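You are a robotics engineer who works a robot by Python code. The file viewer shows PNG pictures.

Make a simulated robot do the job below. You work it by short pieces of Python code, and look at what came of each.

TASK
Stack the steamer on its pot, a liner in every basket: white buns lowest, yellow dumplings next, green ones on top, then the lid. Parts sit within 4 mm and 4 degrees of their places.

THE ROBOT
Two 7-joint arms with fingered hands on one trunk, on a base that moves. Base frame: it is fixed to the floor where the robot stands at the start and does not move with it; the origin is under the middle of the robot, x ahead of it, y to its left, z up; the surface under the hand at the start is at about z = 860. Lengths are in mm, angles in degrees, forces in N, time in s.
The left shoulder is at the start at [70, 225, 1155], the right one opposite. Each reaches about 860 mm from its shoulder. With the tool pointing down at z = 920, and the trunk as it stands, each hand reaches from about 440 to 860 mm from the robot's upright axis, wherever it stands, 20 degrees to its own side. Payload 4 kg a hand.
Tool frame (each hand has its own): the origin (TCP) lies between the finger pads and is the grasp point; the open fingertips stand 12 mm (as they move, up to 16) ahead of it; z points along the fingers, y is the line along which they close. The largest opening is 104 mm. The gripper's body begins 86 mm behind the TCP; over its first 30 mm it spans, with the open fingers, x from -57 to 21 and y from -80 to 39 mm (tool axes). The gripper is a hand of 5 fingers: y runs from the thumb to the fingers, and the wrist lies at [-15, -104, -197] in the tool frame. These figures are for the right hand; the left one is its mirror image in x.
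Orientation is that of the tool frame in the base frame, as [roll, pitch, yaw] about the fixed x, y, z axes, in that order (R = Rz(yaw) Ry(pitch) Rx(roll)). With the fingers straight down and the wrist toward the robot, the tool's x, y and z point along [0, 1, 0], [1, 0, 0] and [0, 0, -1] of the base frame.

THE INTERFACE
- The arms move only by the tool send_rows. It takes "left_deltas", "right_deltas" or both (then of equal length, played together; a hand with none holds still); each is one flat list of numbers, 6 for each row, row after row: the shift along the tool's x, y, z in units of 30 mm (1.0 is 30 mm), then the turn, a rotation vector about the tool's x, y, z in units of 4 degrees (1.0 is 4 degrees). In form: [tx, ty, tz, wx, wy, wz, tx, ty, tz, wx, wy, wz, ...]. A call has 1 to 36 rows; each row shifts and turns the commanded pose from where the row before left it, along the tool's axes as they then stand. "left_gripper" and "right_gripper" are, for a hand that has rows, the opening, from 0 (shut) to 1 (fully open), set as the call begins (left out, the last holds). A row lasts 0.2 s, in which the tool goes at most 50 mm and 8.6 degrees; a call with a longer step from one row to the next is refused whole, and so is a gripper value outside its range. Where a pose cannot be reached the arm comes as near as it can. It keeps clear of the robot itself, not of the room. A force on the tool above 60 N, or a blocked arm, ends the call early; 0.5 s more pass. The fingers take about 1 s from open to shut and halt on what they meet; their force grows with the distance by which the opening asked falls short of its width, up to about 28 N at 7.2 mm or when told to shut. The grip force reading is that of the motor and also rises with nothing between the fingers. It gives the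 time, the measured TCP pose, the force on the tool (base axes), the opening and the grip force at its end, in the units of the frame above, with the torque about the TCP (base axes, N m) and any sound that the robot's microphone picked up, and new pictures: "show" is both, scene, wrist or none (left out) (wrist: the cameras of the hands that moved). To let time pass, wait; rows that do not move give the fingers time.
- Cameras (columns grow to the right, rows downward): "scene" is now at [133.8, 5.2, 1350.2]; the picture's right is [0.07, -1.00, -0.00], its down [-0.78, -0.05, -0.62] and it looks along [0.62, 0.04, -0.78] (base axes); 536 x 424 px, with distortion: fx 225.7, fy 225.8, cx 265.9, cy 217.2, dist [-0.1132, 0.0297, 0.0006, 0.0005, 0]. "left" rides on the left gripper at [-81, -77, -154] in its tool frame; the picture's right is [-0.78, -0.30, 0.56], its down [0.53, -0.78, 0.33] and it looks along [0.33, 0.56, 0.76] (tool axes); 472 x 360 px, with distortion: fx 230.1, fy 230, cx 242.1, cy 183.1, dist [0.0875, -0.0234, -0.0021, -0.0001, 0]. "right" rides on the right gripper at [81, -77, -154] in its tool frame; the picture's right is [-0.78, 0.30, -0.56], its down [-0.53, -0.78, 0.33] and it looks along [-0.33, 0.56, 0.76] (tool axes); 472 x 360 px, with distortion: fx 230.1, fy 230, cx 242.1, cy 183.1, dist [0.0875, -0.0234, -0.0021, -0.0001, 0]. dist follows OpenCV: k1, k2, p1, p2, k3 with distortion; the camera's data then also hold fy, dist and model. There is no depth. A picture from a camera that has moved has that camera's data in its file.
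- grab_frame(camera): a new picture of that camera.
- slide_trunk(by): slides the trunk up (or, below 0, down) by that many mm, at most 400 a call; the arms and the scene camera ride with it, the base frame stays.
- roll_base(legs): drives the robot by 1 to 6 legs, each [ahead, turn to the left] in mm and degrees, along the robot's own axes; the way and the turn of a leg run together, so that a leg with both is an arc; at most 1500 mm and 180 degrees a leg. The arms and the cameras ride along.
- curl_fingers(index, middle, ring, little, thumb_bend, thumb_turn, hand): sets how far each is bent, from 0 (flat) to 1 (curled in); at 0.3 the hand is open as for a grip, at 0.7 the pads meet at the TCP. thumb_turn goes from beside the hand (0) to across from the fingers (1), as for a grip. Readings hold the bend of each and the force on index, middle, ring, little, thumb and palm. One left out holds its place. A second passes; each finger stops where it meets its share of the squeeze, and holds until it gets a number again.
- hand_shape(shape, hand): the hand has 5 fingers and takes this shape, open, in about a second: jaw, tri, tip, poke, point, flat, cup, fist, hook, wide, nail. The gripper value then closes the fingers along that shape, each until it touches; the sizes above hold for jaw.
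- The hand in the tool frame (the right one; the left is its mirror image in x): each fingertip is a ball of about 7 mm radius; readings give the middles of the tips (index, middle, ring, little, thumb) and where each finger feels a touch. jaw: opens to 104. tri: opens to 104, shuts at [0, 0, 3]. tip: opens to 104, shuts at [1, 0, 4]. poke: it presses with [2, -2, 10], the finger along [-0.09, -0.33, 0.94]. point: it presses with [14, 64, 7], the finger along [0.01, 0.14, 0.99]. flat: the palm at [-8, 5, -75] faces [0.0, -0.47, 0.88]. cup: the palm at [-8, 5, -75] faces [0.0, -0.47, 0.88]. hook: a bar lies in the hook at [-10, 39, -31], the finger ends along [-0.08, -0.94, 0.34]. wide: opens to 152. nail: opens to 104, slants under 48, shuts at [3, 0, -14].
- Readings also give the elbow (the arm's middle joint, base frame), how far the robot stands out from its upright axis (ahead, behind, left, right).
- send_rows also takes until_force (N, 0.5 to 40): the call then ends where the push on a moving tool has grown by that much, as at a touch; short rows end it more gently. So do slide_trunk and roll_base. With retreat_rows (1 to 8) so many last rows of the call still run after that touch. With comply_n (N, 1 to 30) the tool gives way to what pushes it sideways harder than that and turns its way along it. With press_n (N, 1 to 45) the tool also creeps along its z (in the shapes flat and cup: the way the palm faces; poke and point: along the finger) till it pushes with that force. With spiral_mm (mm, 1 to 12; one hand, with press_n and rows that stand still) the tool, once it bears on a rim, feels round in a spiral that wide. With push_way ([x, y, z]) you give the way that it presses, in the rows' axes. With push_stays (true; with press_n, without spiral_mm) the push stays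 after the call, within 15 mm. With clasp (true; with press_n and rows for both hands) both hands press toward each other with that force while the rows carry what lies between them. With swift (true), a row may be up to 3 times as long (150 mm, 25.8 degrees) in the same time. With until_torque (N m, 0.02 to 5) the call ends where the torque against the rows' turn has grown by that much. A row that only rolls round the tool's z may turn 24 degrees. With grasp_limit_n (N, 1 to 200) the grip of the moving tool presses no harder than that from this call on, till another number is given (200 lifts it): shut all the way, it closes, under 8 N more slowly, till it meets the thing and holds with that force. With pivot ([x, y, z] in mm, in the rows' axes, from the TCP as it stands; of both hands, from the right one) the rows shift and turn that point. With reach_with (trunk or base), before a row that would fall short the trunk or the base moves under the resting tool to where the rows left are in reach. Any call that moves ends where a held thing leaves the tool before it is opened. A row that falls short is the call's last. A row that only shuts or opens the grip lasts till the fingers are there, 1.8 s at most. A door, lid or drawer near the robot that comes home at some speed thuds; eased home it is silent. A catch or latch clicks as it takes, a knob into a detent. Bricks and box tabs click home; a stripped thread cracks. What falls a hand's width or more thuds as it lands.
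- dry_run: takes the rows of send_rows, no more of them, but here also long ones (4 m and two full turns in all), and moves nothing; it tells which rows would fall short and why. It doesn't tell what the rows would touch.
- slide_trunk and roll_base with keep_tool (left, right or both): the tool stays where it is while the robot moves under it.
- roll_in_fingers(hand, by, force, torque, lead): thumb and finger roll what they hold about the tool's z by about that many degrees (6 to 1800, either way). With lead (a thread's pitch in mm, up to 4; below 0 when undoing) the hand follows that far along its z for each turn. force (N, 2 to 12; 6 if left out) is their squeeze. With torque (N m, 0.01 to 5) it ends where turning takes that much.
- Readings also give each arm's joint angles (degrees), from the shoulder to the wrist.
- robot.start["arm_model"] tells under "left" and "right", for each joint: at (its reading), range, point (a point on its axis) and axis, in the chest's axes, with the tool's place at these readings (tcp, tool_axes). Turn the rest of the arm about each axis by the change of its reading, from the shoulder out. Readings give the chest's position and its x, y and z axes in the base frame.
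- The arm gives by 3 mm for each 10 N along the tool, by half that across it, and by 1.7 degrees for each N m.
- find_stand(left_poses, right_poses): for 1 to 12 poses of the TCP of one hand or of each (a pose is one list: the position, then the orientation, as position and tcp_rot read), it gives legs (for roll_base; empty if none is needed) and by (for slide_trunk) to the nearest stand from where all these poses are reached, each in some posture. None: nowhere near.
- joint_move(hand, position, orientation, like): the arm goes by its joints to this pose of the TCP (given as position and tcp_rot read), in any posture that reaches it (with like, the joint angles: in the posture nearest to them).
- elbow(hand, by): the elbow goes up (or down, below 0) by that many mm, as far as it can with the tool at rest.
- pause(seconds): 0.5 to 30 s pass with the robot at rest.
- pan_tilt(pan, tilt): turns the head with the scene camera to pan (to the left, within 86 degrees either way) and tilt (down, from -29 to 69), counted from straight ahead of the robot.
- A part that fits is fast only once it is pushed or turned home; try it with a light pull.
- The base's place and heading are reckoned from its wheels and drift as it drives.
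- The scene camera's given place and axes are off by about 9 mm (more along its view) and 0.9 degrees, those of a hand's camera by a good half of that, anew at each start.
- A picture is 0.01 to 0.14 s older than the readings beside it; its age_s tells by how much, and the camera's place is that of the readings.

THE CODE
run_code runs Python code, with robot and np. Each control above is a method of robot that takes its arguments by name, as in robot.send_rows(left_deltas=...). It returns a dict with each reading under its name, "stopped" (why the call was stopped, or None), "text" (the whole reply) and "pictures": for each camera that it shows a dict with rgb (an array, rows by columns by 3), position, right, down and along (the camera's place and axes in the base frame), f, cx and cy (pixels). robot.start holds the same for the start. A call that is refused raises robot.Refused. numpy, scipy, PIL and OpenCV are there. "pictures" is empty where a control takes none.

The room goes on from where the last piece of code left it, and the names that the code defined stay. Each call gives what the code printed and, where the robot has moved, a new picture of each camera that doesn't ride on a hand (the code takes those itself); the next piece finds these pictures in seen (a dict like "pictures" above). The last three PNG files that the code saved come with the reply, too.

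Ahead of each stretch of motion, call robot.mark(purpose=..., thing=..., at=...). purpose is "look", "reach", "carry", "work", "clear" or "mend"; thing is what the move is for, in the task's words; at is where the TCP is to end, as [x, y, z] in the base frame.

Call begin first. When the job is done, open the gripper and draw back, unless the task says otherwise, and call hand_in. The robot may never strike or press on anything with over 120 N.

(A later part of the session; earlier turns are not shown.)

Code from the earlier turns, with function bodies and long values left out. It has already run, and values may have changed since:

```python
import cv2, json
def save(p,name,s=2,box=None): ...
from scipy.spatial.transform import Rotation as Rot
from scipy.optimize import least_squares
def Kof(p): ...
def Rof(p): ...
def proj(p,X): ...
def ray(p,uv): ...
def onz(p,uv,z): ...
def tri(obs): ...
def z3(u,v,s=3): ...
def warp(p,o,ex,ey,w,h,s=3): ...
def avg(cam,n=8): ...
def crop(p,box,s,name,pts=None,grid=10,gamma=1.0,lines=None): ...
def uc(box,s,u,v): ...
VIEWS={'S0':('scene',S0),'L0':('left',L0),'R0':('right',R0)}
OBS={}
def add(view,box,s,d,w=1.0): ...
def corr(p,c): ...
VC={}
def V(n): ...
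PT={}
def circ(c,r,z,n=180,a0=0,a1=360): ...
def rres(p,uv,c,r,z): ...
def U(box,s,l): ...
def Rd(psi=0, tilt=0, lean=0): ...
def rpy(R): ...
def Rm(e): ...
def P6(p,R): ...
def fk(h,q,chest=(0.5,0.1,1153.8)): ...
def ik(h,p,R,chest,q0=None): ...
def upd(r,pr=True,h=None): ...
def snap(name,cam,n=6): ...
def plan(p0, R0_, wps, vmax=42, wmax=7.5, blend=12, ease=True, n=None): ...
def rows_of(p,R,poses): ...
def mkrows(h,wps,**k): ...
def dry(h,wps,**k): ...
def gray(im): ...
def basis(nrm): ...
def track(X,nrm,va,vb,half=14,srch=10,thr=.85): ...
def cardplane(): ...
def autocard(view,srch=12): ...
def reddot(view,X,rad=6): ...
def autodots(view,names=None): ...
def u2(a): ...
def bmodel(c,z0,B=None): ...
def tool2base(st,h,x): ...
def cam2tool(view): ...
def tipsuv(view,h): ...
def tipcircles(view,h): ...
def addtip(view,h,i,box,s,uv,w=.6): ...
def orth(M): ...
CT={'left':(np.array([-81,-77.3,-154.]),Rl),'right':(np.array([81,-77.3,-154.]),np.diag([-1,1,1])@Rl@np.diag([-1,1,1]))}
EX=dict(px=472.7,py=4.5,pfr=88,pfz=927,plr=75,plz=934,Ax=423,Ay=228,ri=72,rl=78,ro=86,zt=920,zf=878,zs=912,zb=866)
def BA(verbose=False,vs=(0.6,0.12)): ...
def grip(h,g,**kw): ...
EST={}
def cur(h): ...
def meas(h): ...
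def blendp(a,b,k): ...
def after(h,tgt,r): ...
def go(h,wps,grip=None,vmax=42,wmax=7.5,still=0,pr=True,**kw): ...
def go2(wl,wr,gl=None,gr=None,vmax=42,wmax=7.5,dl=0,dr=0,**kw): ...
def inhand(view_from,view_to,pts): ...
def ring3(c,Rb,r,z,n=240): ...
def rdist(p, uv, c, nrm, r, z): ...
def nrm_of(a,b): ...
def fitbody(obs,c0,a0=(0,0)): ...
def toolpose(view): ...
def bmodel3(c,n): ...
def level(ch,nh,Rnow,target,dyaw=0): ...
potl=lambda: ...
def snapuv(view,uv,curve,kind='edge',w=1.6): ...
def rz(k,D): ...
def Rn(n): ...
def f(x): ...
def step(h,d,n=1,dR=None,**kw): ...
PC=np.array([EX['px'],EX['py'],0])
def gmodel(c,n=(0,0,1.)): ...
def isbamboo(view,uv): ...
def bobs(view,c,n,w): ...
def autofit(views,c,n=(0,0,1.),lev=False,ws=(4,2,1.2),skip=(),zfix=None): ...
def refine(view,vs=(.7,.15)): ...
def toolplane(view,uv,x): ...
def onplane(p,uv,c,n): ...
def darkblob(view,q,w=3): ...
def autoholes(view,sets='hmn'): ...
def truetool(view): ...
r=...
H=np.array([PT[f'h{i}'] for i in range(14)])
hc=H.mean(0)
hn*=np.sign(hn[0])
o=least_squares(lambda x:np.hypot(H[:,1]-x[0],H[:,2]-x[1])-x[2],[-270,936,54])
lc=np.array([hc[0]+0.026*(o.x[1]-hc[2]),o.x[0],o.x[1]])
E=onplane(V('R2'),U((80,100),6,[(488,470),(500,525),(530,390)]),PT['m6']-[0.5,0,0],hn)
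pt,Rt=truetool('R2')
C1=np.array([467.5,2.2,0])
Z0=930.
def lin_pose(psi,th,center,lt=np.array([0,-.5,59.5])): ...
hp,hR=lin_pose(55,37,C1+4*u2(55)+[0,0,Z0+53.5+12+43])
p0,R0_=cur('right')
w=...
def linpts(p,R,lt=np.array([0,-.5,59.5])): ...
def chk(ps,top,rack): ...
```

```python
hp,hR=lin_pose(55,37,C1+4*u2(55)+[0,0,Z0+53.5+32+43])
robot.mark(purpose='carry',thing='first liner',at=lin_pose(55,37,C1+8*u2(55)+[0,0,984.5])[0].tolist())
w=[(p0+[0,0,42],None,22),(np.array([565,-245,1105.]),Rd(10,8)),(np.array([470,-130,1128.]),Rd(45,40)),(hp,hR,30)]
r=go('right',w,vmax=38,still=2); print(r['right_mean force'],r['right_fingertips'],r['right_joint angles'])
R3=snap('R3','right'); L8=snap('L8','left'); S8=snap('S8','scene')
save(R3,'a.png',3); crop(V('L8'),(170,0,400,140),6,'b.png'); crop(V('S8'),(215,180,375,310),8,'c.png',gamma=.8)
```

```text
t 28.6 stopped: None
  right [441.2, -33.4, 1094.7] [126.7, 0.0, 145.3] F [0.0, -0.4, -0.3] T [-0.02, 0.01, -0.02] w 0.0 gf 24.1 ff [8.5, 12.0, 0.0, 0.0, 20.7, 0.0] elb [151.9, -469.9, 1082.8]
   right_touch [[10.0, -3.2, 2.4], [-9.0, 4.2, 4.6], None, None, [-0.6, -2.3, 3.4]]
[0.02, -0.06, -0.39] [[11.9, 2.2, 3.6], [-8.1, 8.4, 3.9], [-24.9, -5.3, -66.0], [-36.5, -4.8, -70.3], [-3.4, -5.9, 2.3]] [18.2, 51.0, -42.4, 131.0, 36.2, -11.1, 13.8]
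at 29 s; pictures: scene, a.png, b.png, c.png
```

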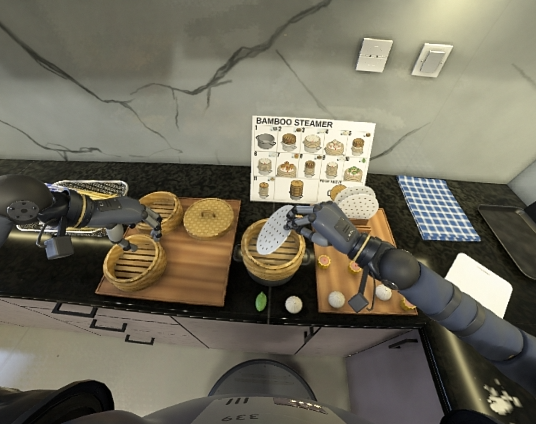

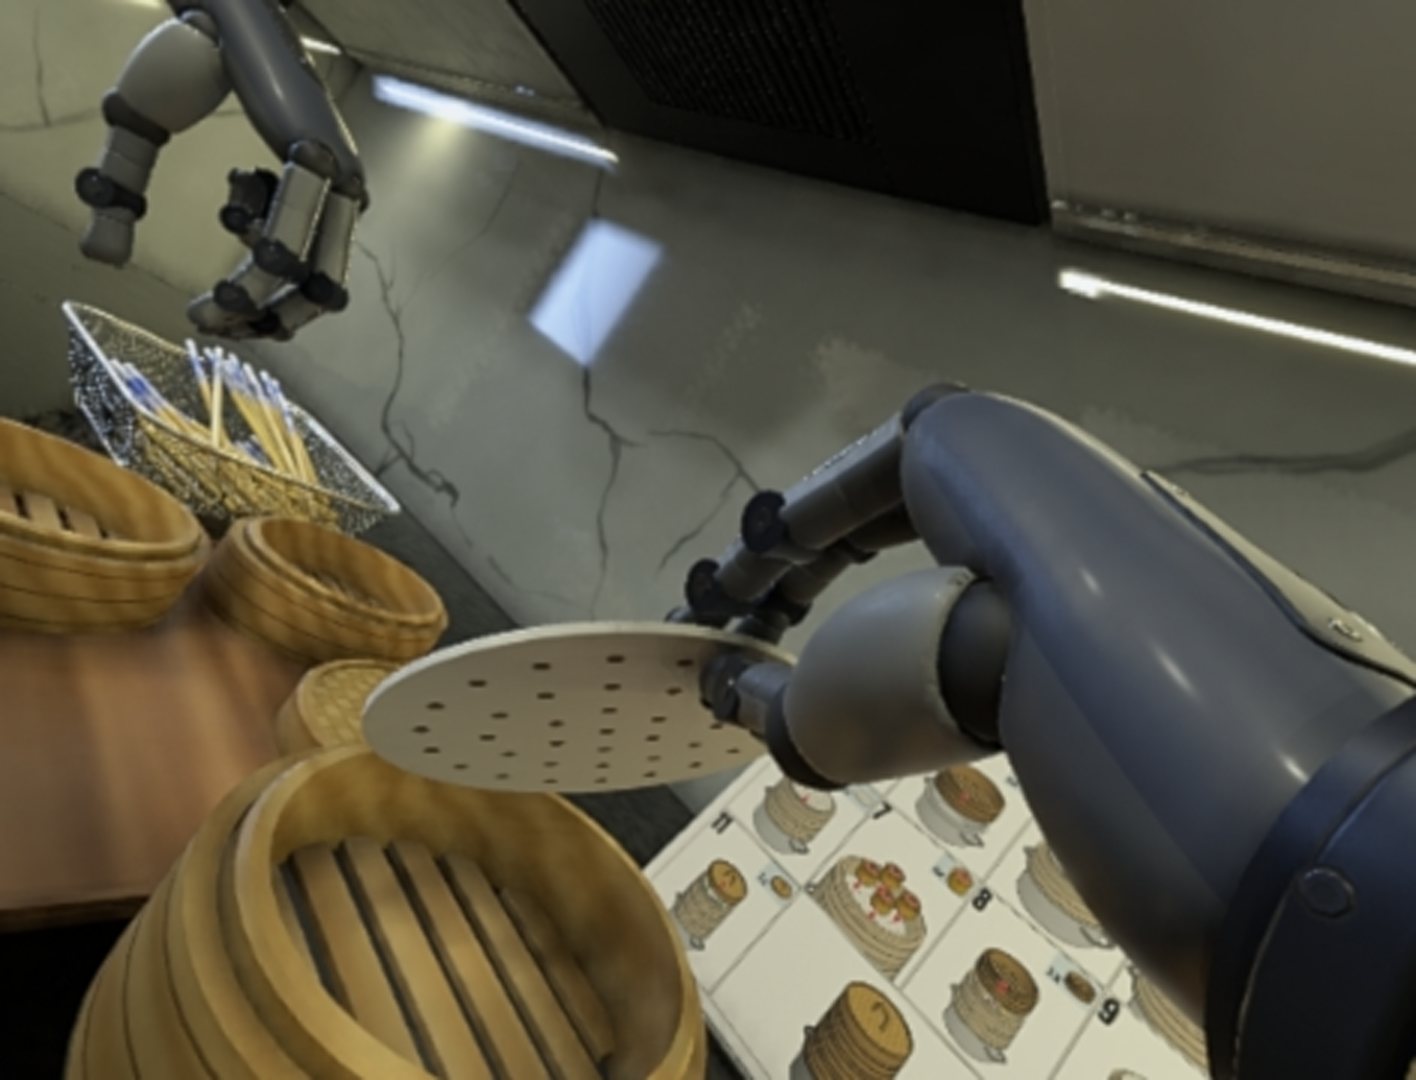

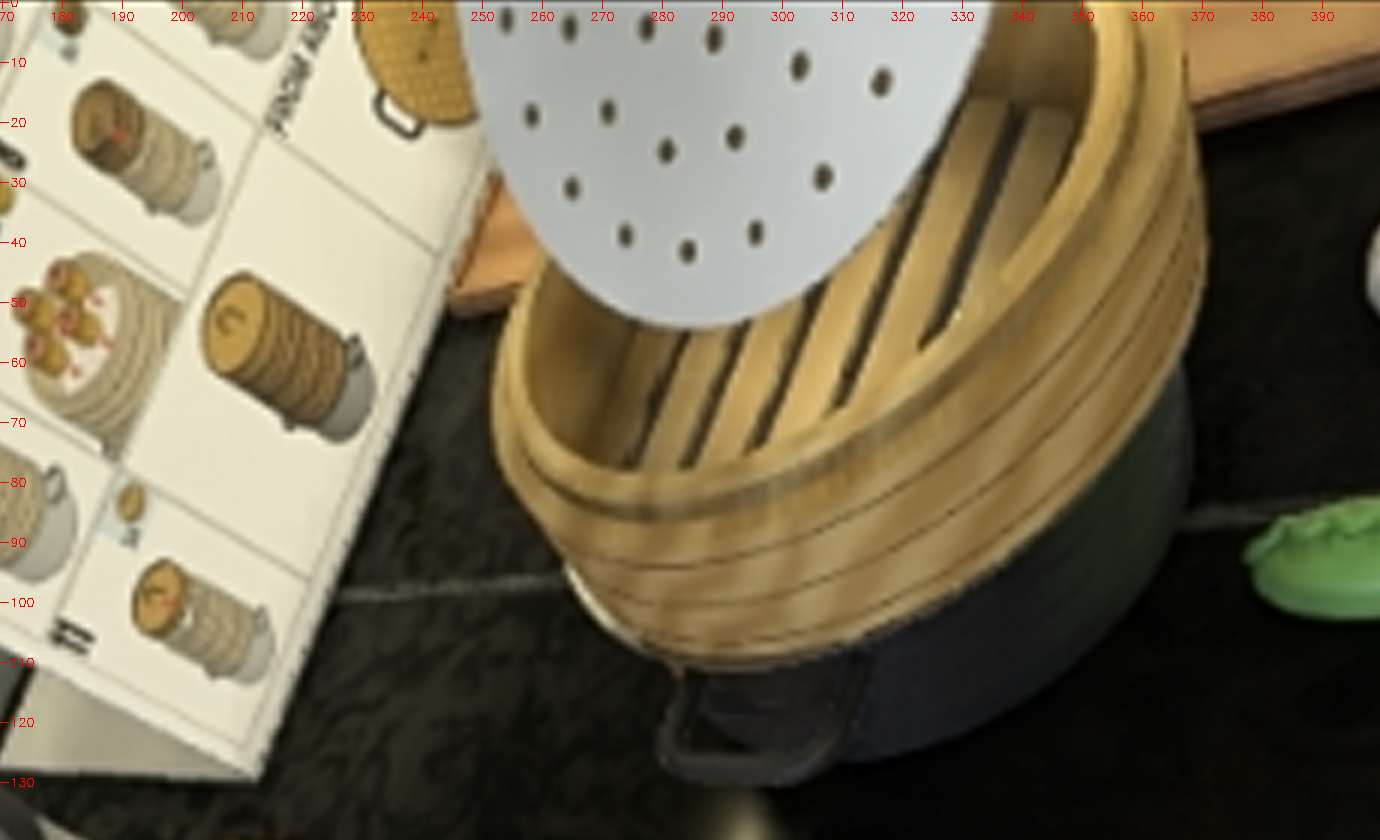

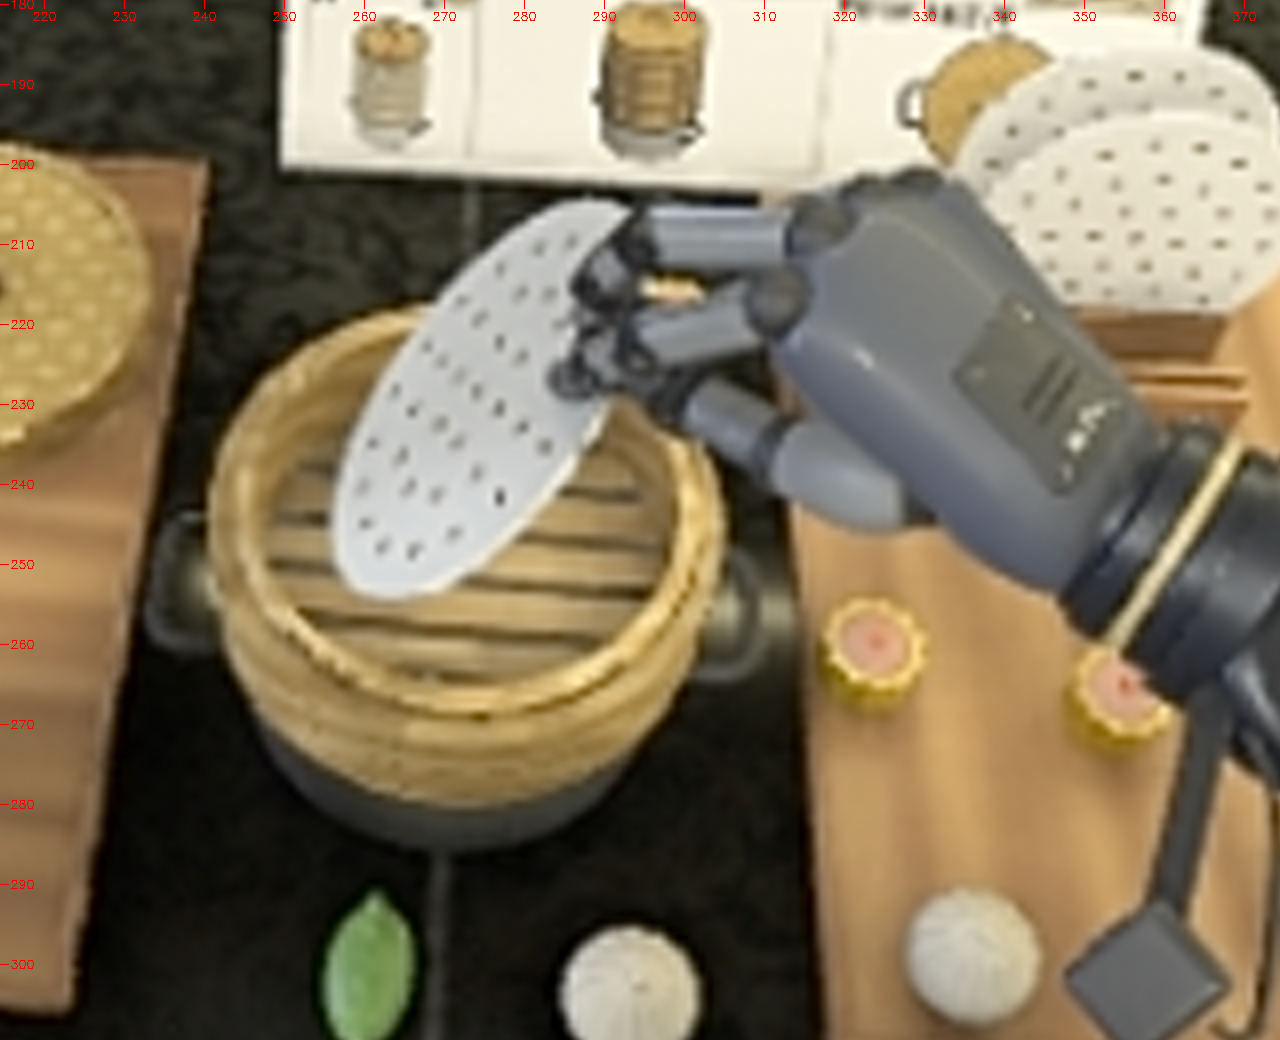

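```python
HM=np.array([[r*np.cos(np.radians(a)),r*np.sin(np.radians(a)),0] for r,st in ((54.2,20),(36.1,30),(18.1,60)) for a in range(0,360,st)]+[[0,0,0]])
# liner frame: origin at its middle, z = normal on the thumb's side
def fitliner(views,c,R,iters=3,w=3):
    x=np.r_[c,0,0,0]
    for it in range(iters):
        Rc=Rot.from_rotvec(np.radians(x[3:])).as_matrix()@R; ob=[]
        for v in views:
            p=V(v); sd=np.sign((p['position']-x[:3])@Rc[:,2]); M=HM+[0,0,1.6*sd]
            for m,q in zip(M,proj(p,x[:3]+M@Rc.T)):
                b_=darkblob2(v,q,w)
                if b_ is not None: ob.append((p,m,b_,v))
        f=lambda x:np.concatenate([proj(p,x[:3]+Rot.from_rotvec(np.radians(x[3:])).as_matrix()@R@m)[0]-q for p,m,q,v in ob])
        o=least_squares(f,x,loss='cauchy',f_scale=.5); x=o.x
    R=Rot.from_rotvec(np.radians(x[3:])).as_matrix()@R; n=R[:,2]*np.sign(R[2,2])
    print('liner',x[:3],'slope',round(np.degrees(np.arccos(n[2])),1),'falls toward',round(np.degrees(np.arctan2(n[1],n[0])),1),'med',round(float(np.median(np.abs(o.fun))),2),{v:sum(o_[3]==v for o_ in ob) for v in views}); return x[:3],R
BLOB={}
def blobs(view):
    if view not in BLOB:
        g=gray(VIEWS[view][1]['rgb']); g=cv2.GaussianBlur(g,(0,0),.6); bh=cv2.morphologyEx(g,cv2.MORPH_BLACKHAT,cv2.getStructuringElement(cv2.MORPH_ELLIPSE,(7,7)))
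        mx=cv2.dilate(bh,np.ones((3,3))); ys,xs=np.nonzero((bh==mx)&(bh>12)); out=[]
        for y,x in zip(ys,xs):
            if 4<x<g.shape[1]-5 and 4<y<g.shape[0]-5:
                P=bh[y-3:y+4,x-3:x+4]; W_=np.clip(P-.5*bh[y,x],0,None); lab=cv2.connectedComponents((W_>0).astype(np.uint8))[1]; W_*=lab==lab[3,3]
                if (W_>0).sum()>26 or np.median(g[y-3:y+4,x-3:x+4])<70: continue
                yy,xx=np.mgrid[-3:4,-3:4]; out.append([x+(W_*xx).sum()/W_.sum(),y+(W_*yy).sum()/W_.sum()])
        BLOB[view]=np.array(out)
    return BLOB[view]
def darkblob2(v,q,w):
    B=blobs(v); d=np.linalg.norm(B-q,axis=1); i=d.argmin(); return B[i] if d[i]<w else None
for v in ('R3','L8','S8'): autocard(v,8); refine(v)
uv=U((0,0),3,[(684,662),(616,659),(541,666),(477,683),(435,705),(421,729),(432,750),(460,766),(501,777),(550,781),(601,780),(650,775),(695,765),(734,750),(606,731)])
pt,Rt=truetool('R3'); Rl0=Rt@np.array([[1,0,0],[0,0,1],[0,-1,0.]]).T
best=None
for k0 in range(18):
    M=np.r_[HM[(k0+np.arange(14))%18],[[0,0,0]]]+[0,0,1.6]
    o=least_squares(lambda x:(proj(V('R3'),x[:3]+M@(Rot.from_rotvec(np.radians(x[3:])).as_matrix()@Rl0).T)-uv).ravel(),np.r_[pt+Rt@[0,0,60],0,0,0])
    print(k0,round(o.cost,1),o.x) if np.linalg.norm(o.x[3:])<50 else None
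```

```text
R3 card matches 14
R3 adj [0.44, -0.18, -0.05, 0.08, 0.25, -0.05] 14
L8 card matches 33
L8 adj [0.15, -0.23, 0.19, 0.06, 0.1, 0.03] 33
S8 card matches 59
S8 adj [-0.0, -0.01, -0.15, -0.0, 0.02, -0.01] 59
12 0.4 [ 461.     0.9 1048.5  -26.8  -28.   -13.7]
13 0.4 [ 461.     0.9 1048.5  -22.3  -15.2    1.1]
14 0.4 [ 461.     0.9 1048.5  -17.4   -2.2   15.7]
15 0.4 [ 461.     0.9 1048.5  -12.2   10.9   30.1]
at 29 s; pictures: none, as the robot has not moved
```

```python
for k0,rv in ((13,[-22.3,-15.2,1.1]),(14,[-17.4,-2.2,15.7]),(15,[-12.2,10.9,30.1])):
    cl,Rl_=fitliner(['R3'],np.array([461,.9,1048.5]),Rot.from_rotvec(np.radians(rv)).as_matrix()@Rl0,w=1.5)
    if k0==14: pass
    print(Rt.T@(cl-pt),np.round(Rt.T@Rl_,2).tolist())
c1,n1=autofit(['L8','R3'],[467.3,2.2,930.6],ws=(2,1.2,1.2)); autofit(['R3'],c1,ws=(2,1.2,1.2),lev=True)
crop(V('R3'),(0,200,260,360),6,'a.png',lines=[proj(V('R3'),l) for l in gmodel(c1)]+[proj(V('R3'),ring3(cl,Rl_,69,1.6))])
```

```text
liner [ 461.2    1.1 1048.4] slope 52.0 falls toward 79.7 med 0.06 {'R3': 14}
[  3.9 -14.4  58.1] [[0.9, -0.27, -0.33], [-0.37, -0.11, -0.92], [0.21, 0.96, -0.2]]
liner [ 461.4    1.2 1048.3] slope 52.0 falls toward 79.8 med 0.07 {'R3': 31}
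[  3.9 -14.4  58.3] [[0.94, 0.06, -0.33], [-0.31, -0.24, -0.92], [-0.13, 0.97, -0.2]]
liner [ 461.2    1.1 1048.4] slope 52.0 falls toward 79.7 med 0.06 {'R3': 14}
[  3.9 -14.4  58.1] [[0.87, 0.38, -0.33], [-0.21, -0.33, -0.92], [-0.45, 0.87, -0.2]]
['L8', 'R3'] centre [467.3   2.5 930.2] tilt [-0.3 -0.4] med 0.08 n 85
['R3'] centre [466.9   2.  930.3] tilt [-0. -0.] med 0.22 n 45
at 29 s; pictures: a.png
```

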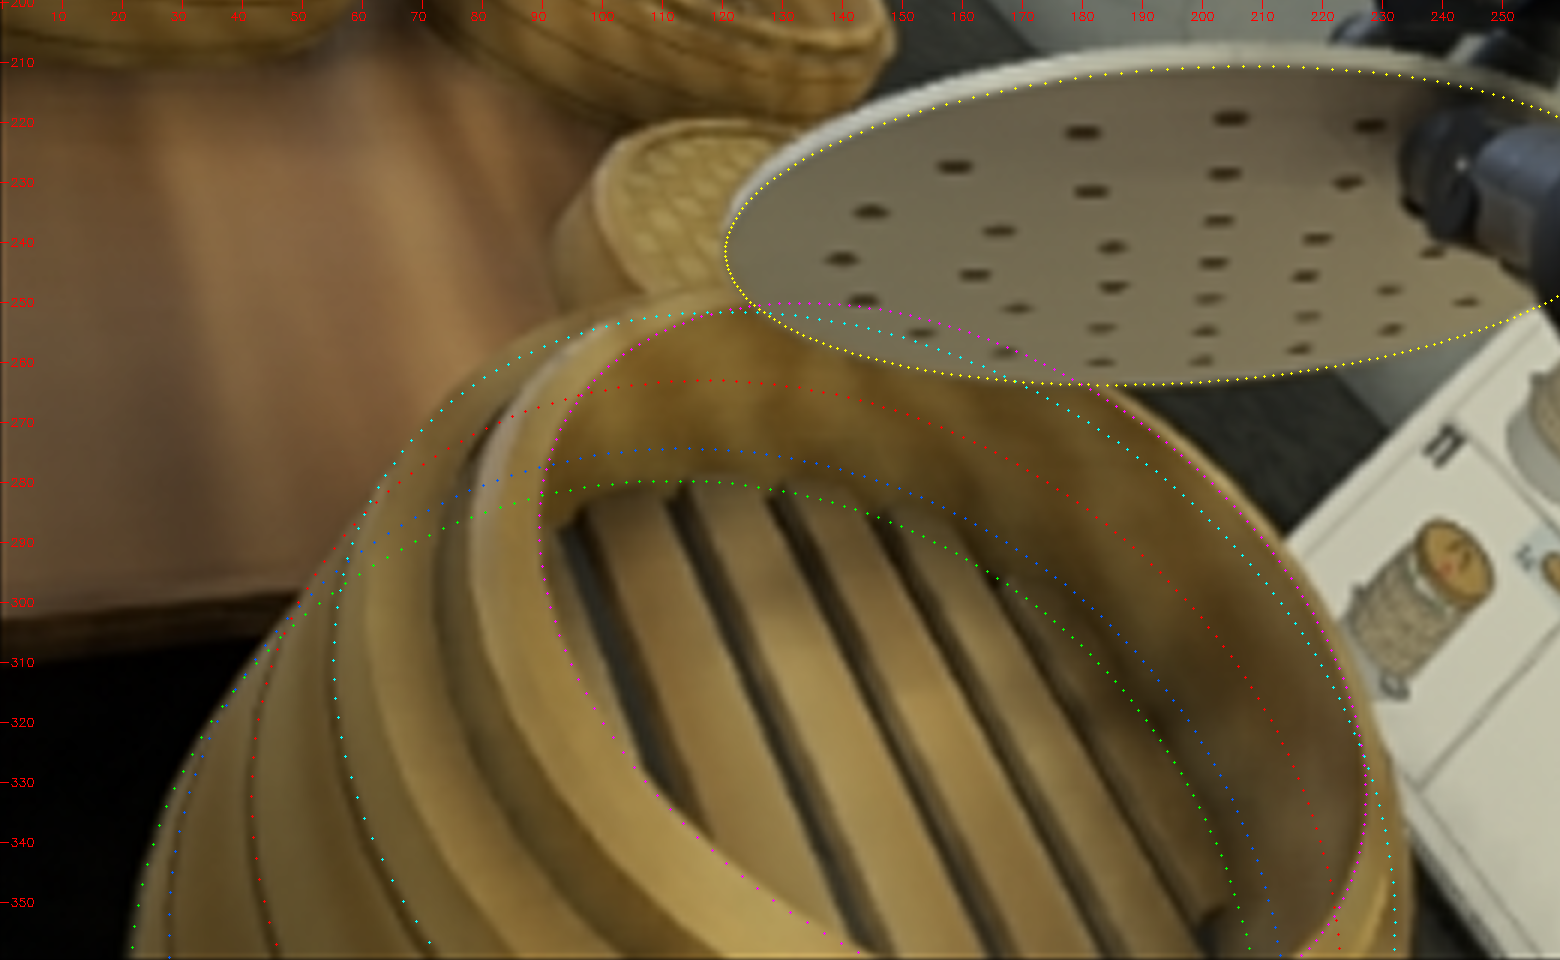

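```python
C1=np.array([467.2,2.2,0]); Z0=930.2
def liner_target(view,cl,Rl_,psi,th,center):
    pt,Rt=truetool(view); lt=Rt.T@(cl-pt); n=Rt.T@Rl_[:,2]; e=lt-n*(lt@n); e/=np.linalg.norm(e)
    t=np.radians(th); ew=np.cos(t)*u2(psi)+[0,0,-np.sin(t)]; nw=-(np.sin(t)*u2(psi)+[0,0,np.cos(t)])
    R=np.c_[ew,nw,np.cross(ew,nw)]@np.c_[e,n,np.cross(e,n)].T
    return np.array(center,float)-R@lt,R
cl,Rl_=fitliner(['R3'],np.array([461,.9,1048.5]),Rot.from_rotvec(np.radians([-17.4,-2.2,15.7])).as_matrix()@Rl0,w=1.5)
EST['right']=blendp(EST['right'],truetool('R3'),.7)
tp,tR=liner_target('R3',cl,Rl_,60,37,C1+5*u2(60)+[0,0,1012]); print(tp,rpy(tR),tR[:,2]*100,'wrist',tp+tR@[-15,-104,-197],'cam',tp+tR@[81,-77,-154])
dry('right',[(tp,tR),(tp-[0,0,30],tR)])
def carry_liner(va,vb,cl,Rl_):
    a,Ra=truetool(va); b,Rb=truetool(vb); return b+Rb@Ra.T@(cl-a),Rb@Ra.T@Rl_
```

```text
liner [ 461.4    1.2 1048.3] slope 52.0 falls toward 79.8 med 0.07 {'R3': 31}
[ 445.7  -35.  1048.2] [115.6 -13.  135. ] [ 56.8  70.7 -42.1] wrist [ 297.4 -201.5 1036.3] cam [ 267.8 -100.6 1063.7]
every row is in reach
right fingertips at the last pose, as now bent (base frame): [[440.0, -26.0, 1021.0], [457.0, -38.0, 1022.0], [424.0, -101.0, 1036.0], [429.0, -113.0, 1035.0], [447.0, -38.0, 1011.0]]
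at 29 s; pictures: scene
```

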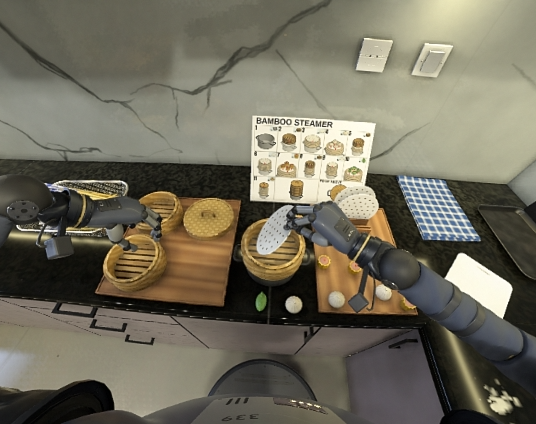

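```python
r=go('right',[(tp,tR)],vmax=15,wmax=5); print(r['right_fingertips'])
R4=snap('R4','right'); L9=snap('L9','left'); S9=snap('S9','scene')
for v in ('R4','L9','S9'): autocard(v,8); refine(v)
cl4,Rl4=carry_liner('R3','R4',cl,Rl_)
save(R4,'a.png',3)
cl4,Rl4=fitliner(['R4'],cl4,Rl4,w=3)
crop(V('R4'),(60,150,330,360),6,'a.png',lines=[proj(V('R4'),l) for l in gmodel(C1+[0,0,Z0])[:1]]+[proj(V('R4'),ring3(cl4,Rl4,69,1.6))])
crop(V('L9'),(220,0,400,120),6,'b.png',lines=[proj(V('L9'),l) for l in gmodel(C1+[0,0,Z0])[:1]]+[proj(V('L9'),ring3(cl4,Rl4,69,-1.6))])
```

```text
t 30.3 stopped: None
  right [445.8, -36.9, 1047.8] [115.8, -13.1, 135.3] F [0.3, -0.1, -0.9] T [-0.04, 0.02, -0.02] w 0.0 gf 24.1 ff [11.9, 12.3, 0.1, 0.0, 24.4, 0.0] elb [63.6, -409.8, 1008.2]
   right_touch [[9.1, -0.8, 3.1], [-10.2, 2.6, 3.0], None, None, [-1.1, -2.2, 3.0]]
[[9.2, 2.4, 3.8], [-10.1, 7.5, 4.4], [-24.9, -5.3, -66.0], [-36.5, -4.8, -70.3], [-2.0, -6.0, 2.1]]
R4 card matches 7
R4 adj [0.08, -0.08, 0.02, 0.04, 0.05, -0.0] 7
L9 card matches 33
L9 adj [0.14, -0.24, 0.21, 0.06, 0.09, 0.03] 33
S9 card matches 60
S9 adj [-0.01, -0.01, -0.13, -0.0, 0.02, -0.01] 60
liner [ 472.6    2.3 1010.5] slope 38.6 falls toward 47.2 med 0.05 {'R4': 27}
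at 30 s; pictures: scene, a.png, b.png
```

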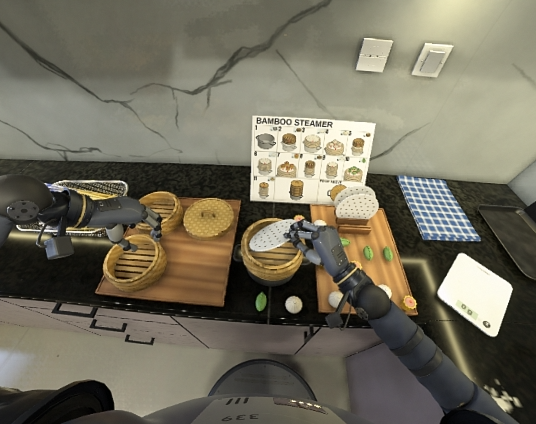

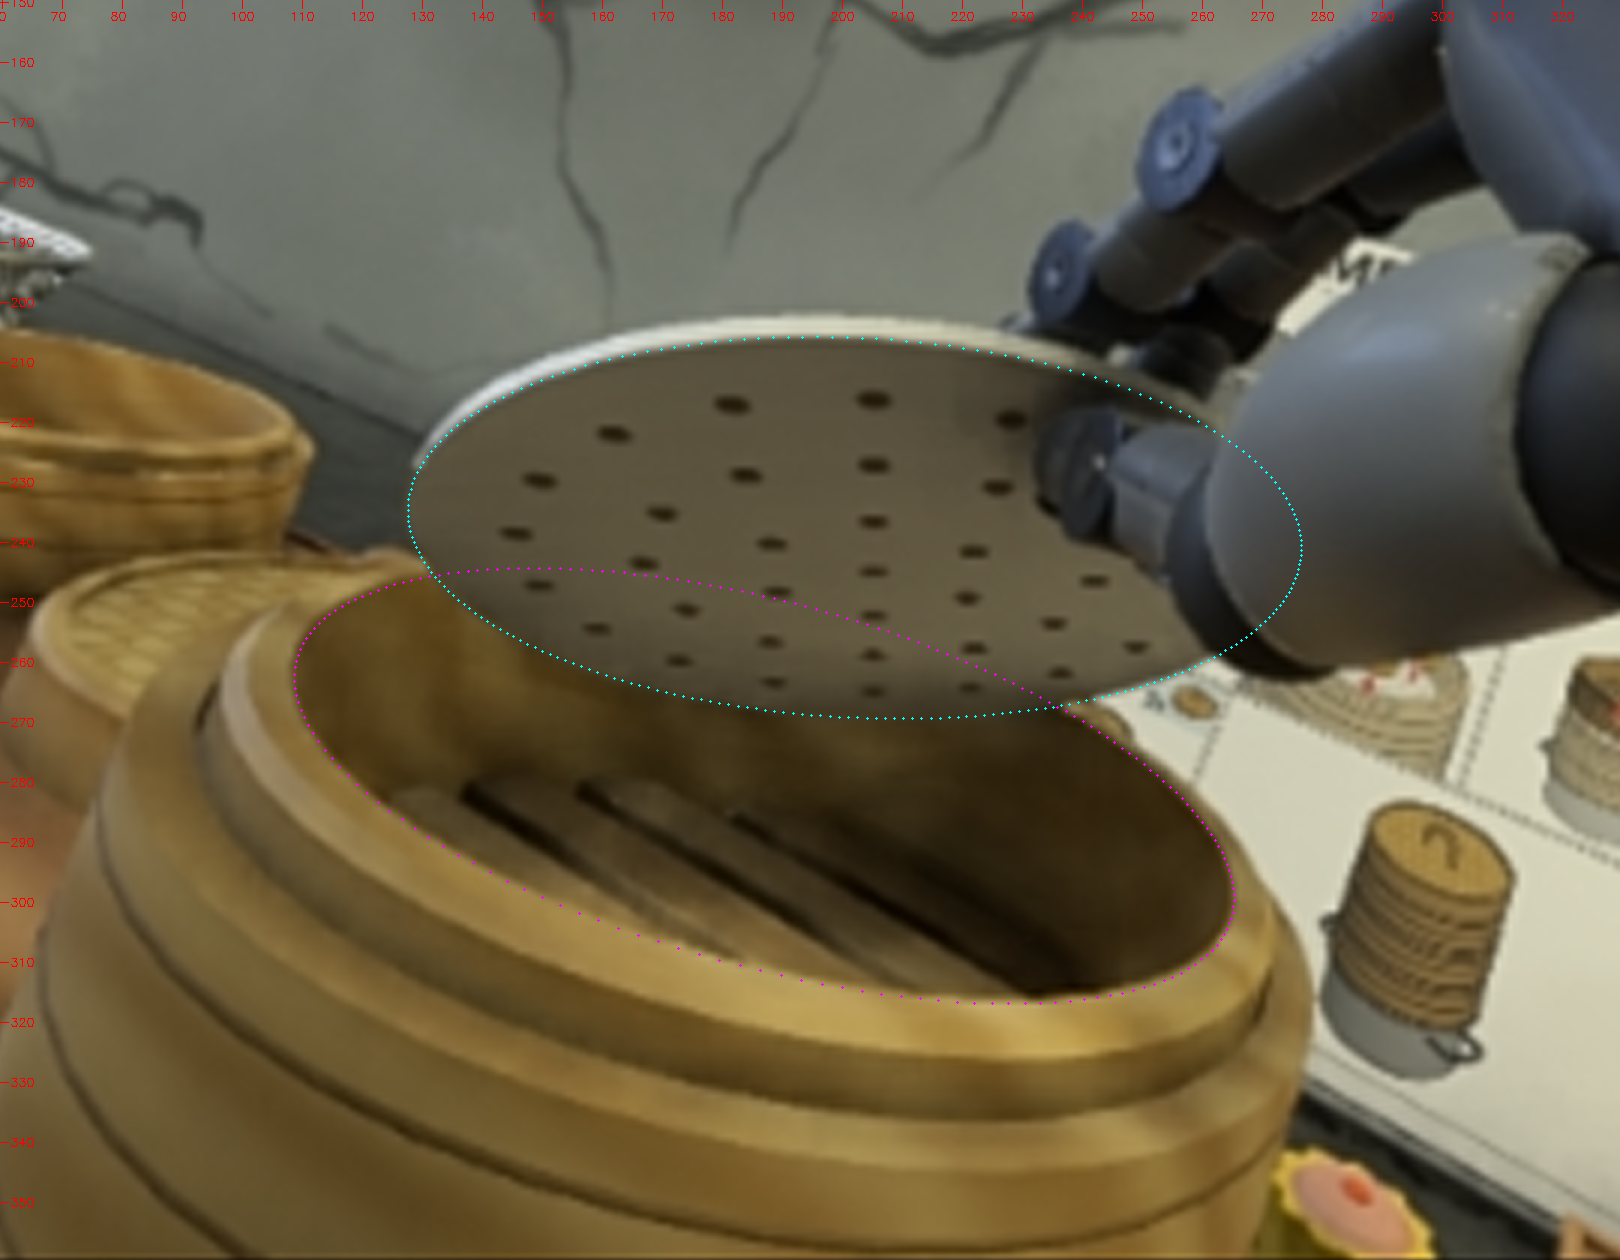

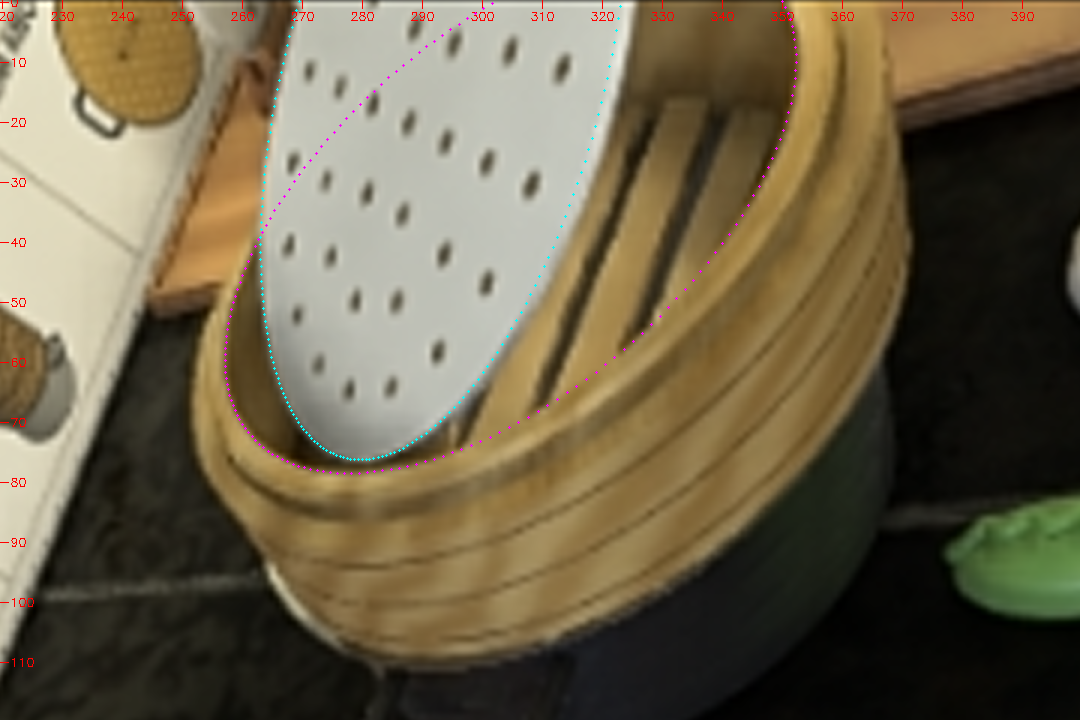

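```python
EST['right']=blendp(EST['right'],truetool('R4'),.7)
d=C1+8*u2(52)+[0,0,983.0]-cl4; print(d)
p0,R0_=cur('right')
r=go('right',[(p0+[d[0],d[1]*.8,-10],None),(p0+d,None)],vmax=7,until_force=3); print(r['right_fingertips'])
R5=snap('R5','right'); L10=snap('L10','left')
for v in ('R5','L10'): autocard(v,8); refine(v)
cl5,Rl5=carry_liner('R4','R5',cl4,Rl4); print(cl5)
cl5,Rl5=fitliner(['R5'],cl5,Rl5,w=3)
crop(V('R5'),(60,150,330,360),6,'a.png',lines=[proj(V('R5'),l) for l in gmodel(C1+[0,0,Z0])[:1]]+[proj(V('R5'),ring3(cl5,Rl5,69,1.6))])
crop(V('L10'),(220,0,400,120),6,'b.png',lines=[proj(V('L10'),l) for l in gmodel(C1+[0,0,Z0])[:1]]+[proj(V('L10'),ring3(cl5,Rl5,69,-1.6))])
```

```text
[ -0.5   6.2 -27.5]
t 32.2 stopped: stopped in row 6 (right hand): the force on the tool changed by as much as was asked; the commanded pose now lies on the row's line, as far along as the tool got
  right [445.6, -31.7, 1028.0] [115.8, -12.9, 135.3] F [0.3, -1.1, -0.2] T [-0.11, -0.02, 0.01] w 0.0 gf 24.2 ff [12.5, 9.9, 0.1, 0.1, 22.7, 0.0] elb [63.3, -404.0, 1005.9]
   right_touch [[6.6, 1.2, 3.5], [-9.8, 1.1, 2.5], None, None, [1.1, -2.5, 3.6]]
[[6.1, 5.3, 4.4], [-9.7, 5.2, 2.8], [-24.9, -5.3, -66.0], [-36.5, -4.8, -70.3], [2.0, -6.1, 1.3]]
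R5 card matches 5
R5 adj [0.18, -0.17, 0.05, 0.07, 0.06, -0.05] 5
L10 card matches 33
L10 adj [0.15, -0.21, 0.2, 0.06, 0.1, 0.02] 33
[471.2   7.3 990.2]
liner [484.8  15.4 986.4] slope 42.5 falls toward 50.4 med 0.29 {'R5': 7}
at 32 s; pictures: scene, a.png, b.png
```

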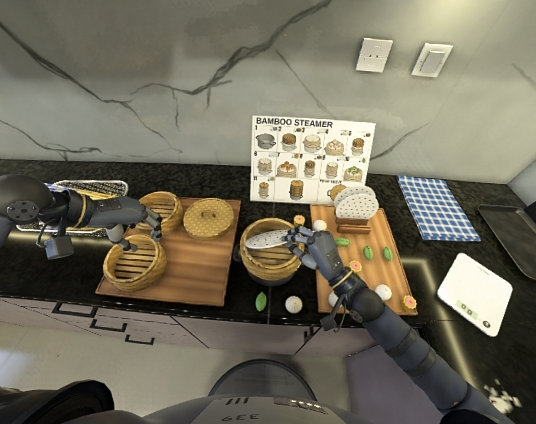

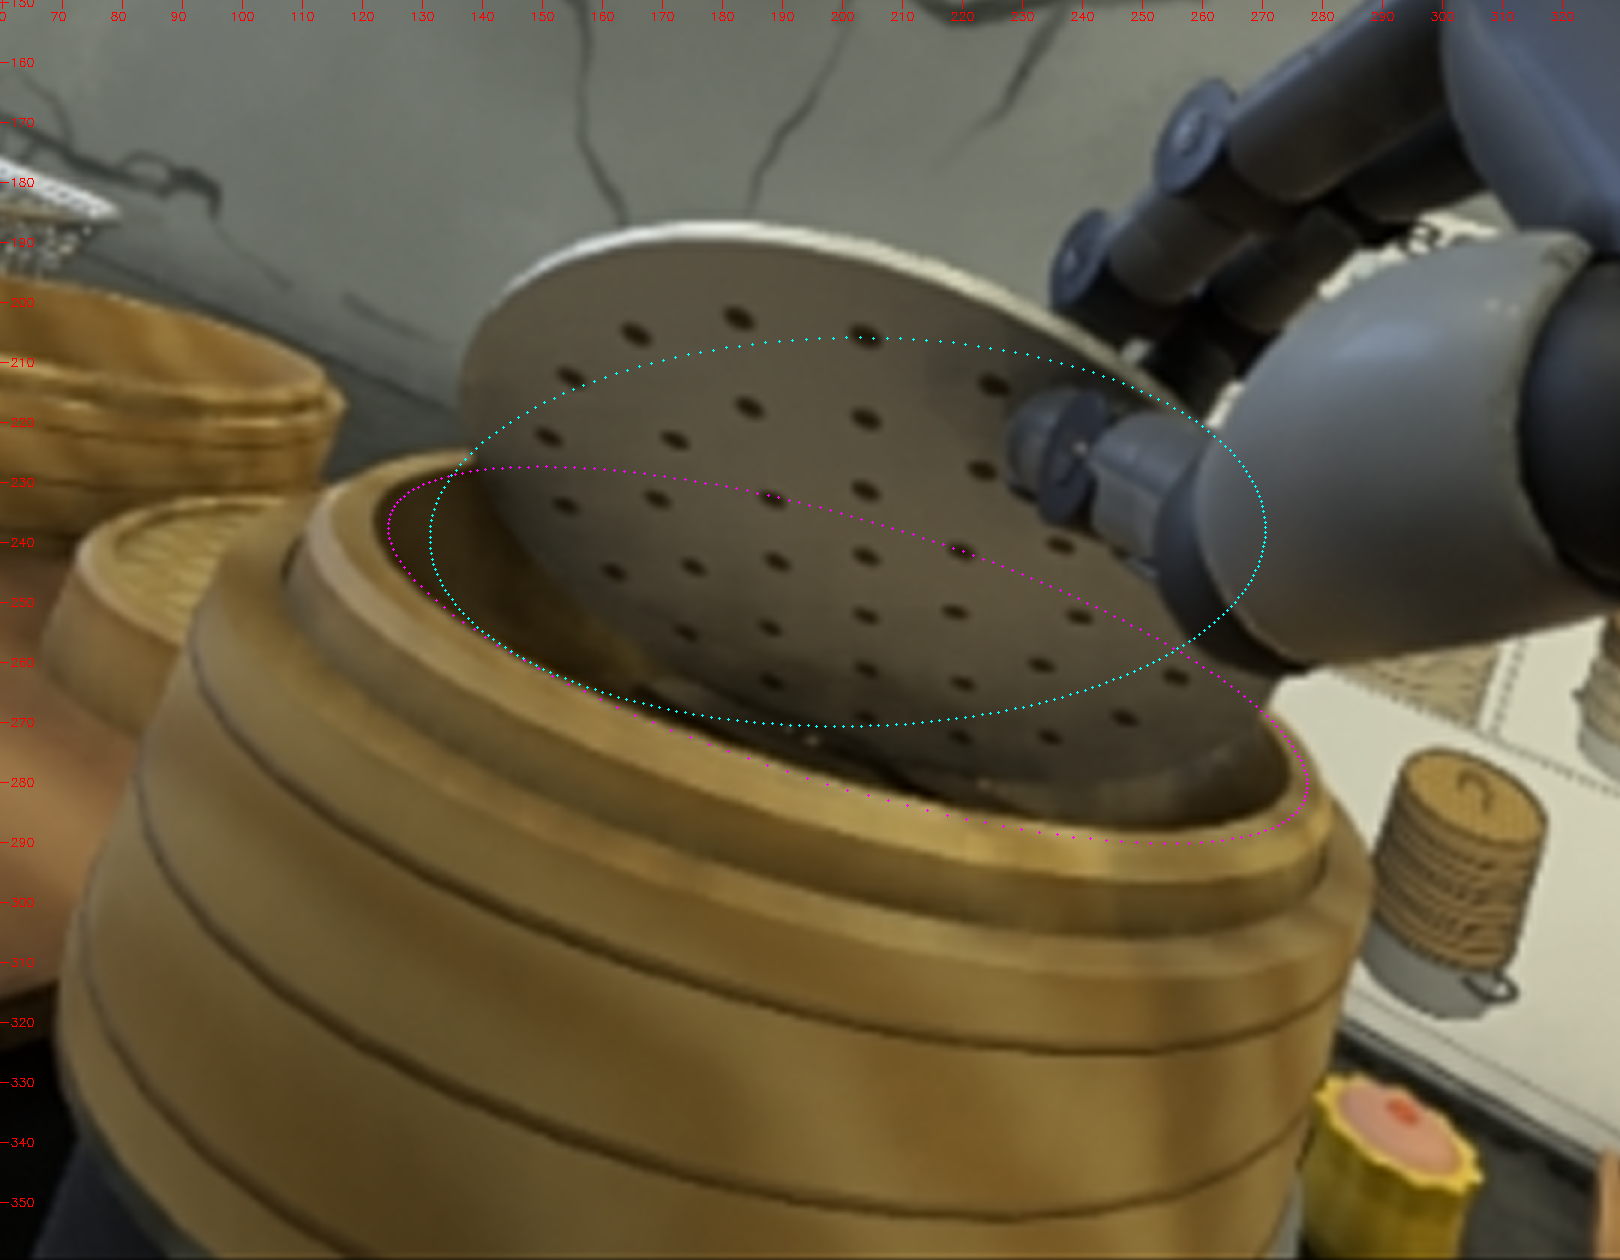

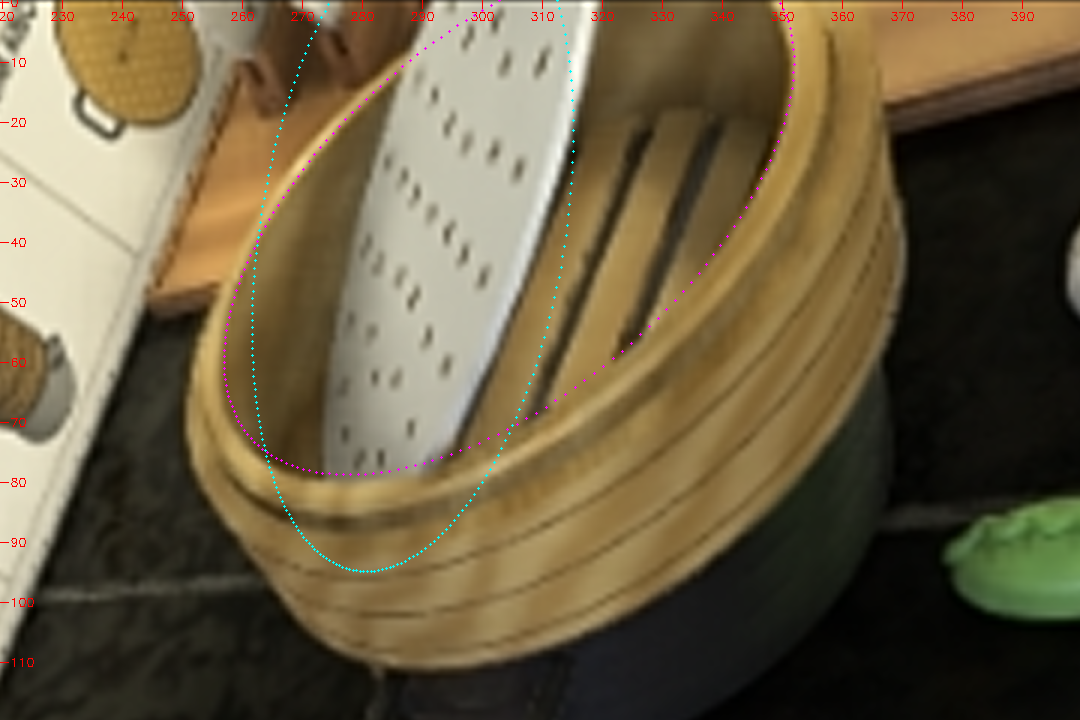

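```python
def liner_from_picks(view,ring,center,k0=14):
    pt,Rt=truetool(view); Rl0=Rt@np.array([[1,0,0],[0,0,1],[0,-1,0.]]).T; uv=np.r_[ring,[center]]; best=None
    for k0 in range(18):
        M=np.r_[HM[(k0+np.arange(len(ring)))%18],[[0,0,0]]]+[0,0,1.6]
        o=least_squares(lambda x:(proj(V(view),x[:3]+M@(Rot.from_rotvec(np.radians(x[3:])).as_matrix()@Rl0).T)-uv).ravel(),np.r_[pt+Rt@[0,0,60],0,0,0])
        if best is None or np.linalg.norm(o.x[3:])<np.linalg.norm(best[3:]): best=o.x
    return fitliner([view],best[:3],Rot.from_rotvec(np.radians(best[3:])).as_matrix()@Rl0,w=1.5)
cl5,Rl5=liner_from_picks('R5',U((60,150),6,[(994,384),(865,336),(739,318),(636,334),(570,378),(549,436),(566,505),(614,572),(686,633),(772,682),(866,717),(960,738),(1048,737),(1124,717),(1176,677)]),uc((60,150),6,866,557))
pt,Rt=truetool('R5'); print(Rt.T@(cl5-pt),np.round(Rt.T@Rl5[:,2],2).tolist())
S10=snap('S10','scene'); autocard('S10',6); refine('S10')
c1,n1=autofit(['L10','R5'],[467.3,3.5,930.3],ws=(3,1.5,1.2)); autofit(['R5'],c1,lev=True,ws=(2,1.2)); autofit(['L10','S10'],c1,ws=(2,1.2))
X=ring3(cl5,Rl5,69,0,72); r_=np.hypot(*(X-c1)[:,:2].T); print('low',X[X[:,2].argmin()]); print(np.c_[np.degrees(np.arctan2(*(X-c1)[:,1::-1].T)),r_,X[:,2]][::3].T)
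crop(V('S10'),(225,195,345,295),10,'b.png',gamma=.7,lines=[proj(V('S10'),circ(PC,EX['pfr'],EX['pfz']))])
```

```text
liner [471.1   8.9 991.9] slope 42.6 falls toward 21.7 med 0.06 {'R5': 14}
[  1.5 -12.5  58.6] [0.1, -0.97, -0.22]
S10 card matches 60
S10 adj [-0.01, -0.01, -0.14, 0.0, 0.02, -0.01] 60
['L10', 'R5'] centre [467.4   5.3 930.2] tilt [-0.9 -0.5] med 0.15 n 109
['R5'] centre [465.9   4.2 929.7] tilt [-0. -0.] med 0.26 n 65
['L10', 'S10'] centre [467.3   5.3 930.6] tilt [-0.1  0.2] med 0.06 n 102
low [519.3  25.1 945.3]
[[ 125.7  114.4  103.5   92.4   80.4   66.8   51.1   33.4   14.6   -3.7  -20.2  -34.7  -47.5  -59.2  -70.7  -82.7  -96.  -111.8 -130.8 -152.7 -175.2  164.6
   147.8  133.9]
 [  66.8   70.1   71.3   70.2   67.2   63.1   59.1   56.2   55.6   57.2   60.4   63.8   66.5   67.5   66.4   63.2   58.4   52.9   48.2   46.    47.3   51.7
    57.6   63.5]
 [1011.2  999.3  987.   975.   964.1  955.3  949.   945.7  945.6  948.8  955.   963.8  974.6  986.6  998.9 1010.8 1021.4 1029.8 1035.7 1038.4 1038.  1034.2
  1027.6 1018.4]]
at 32 s; pictures: b.png
```

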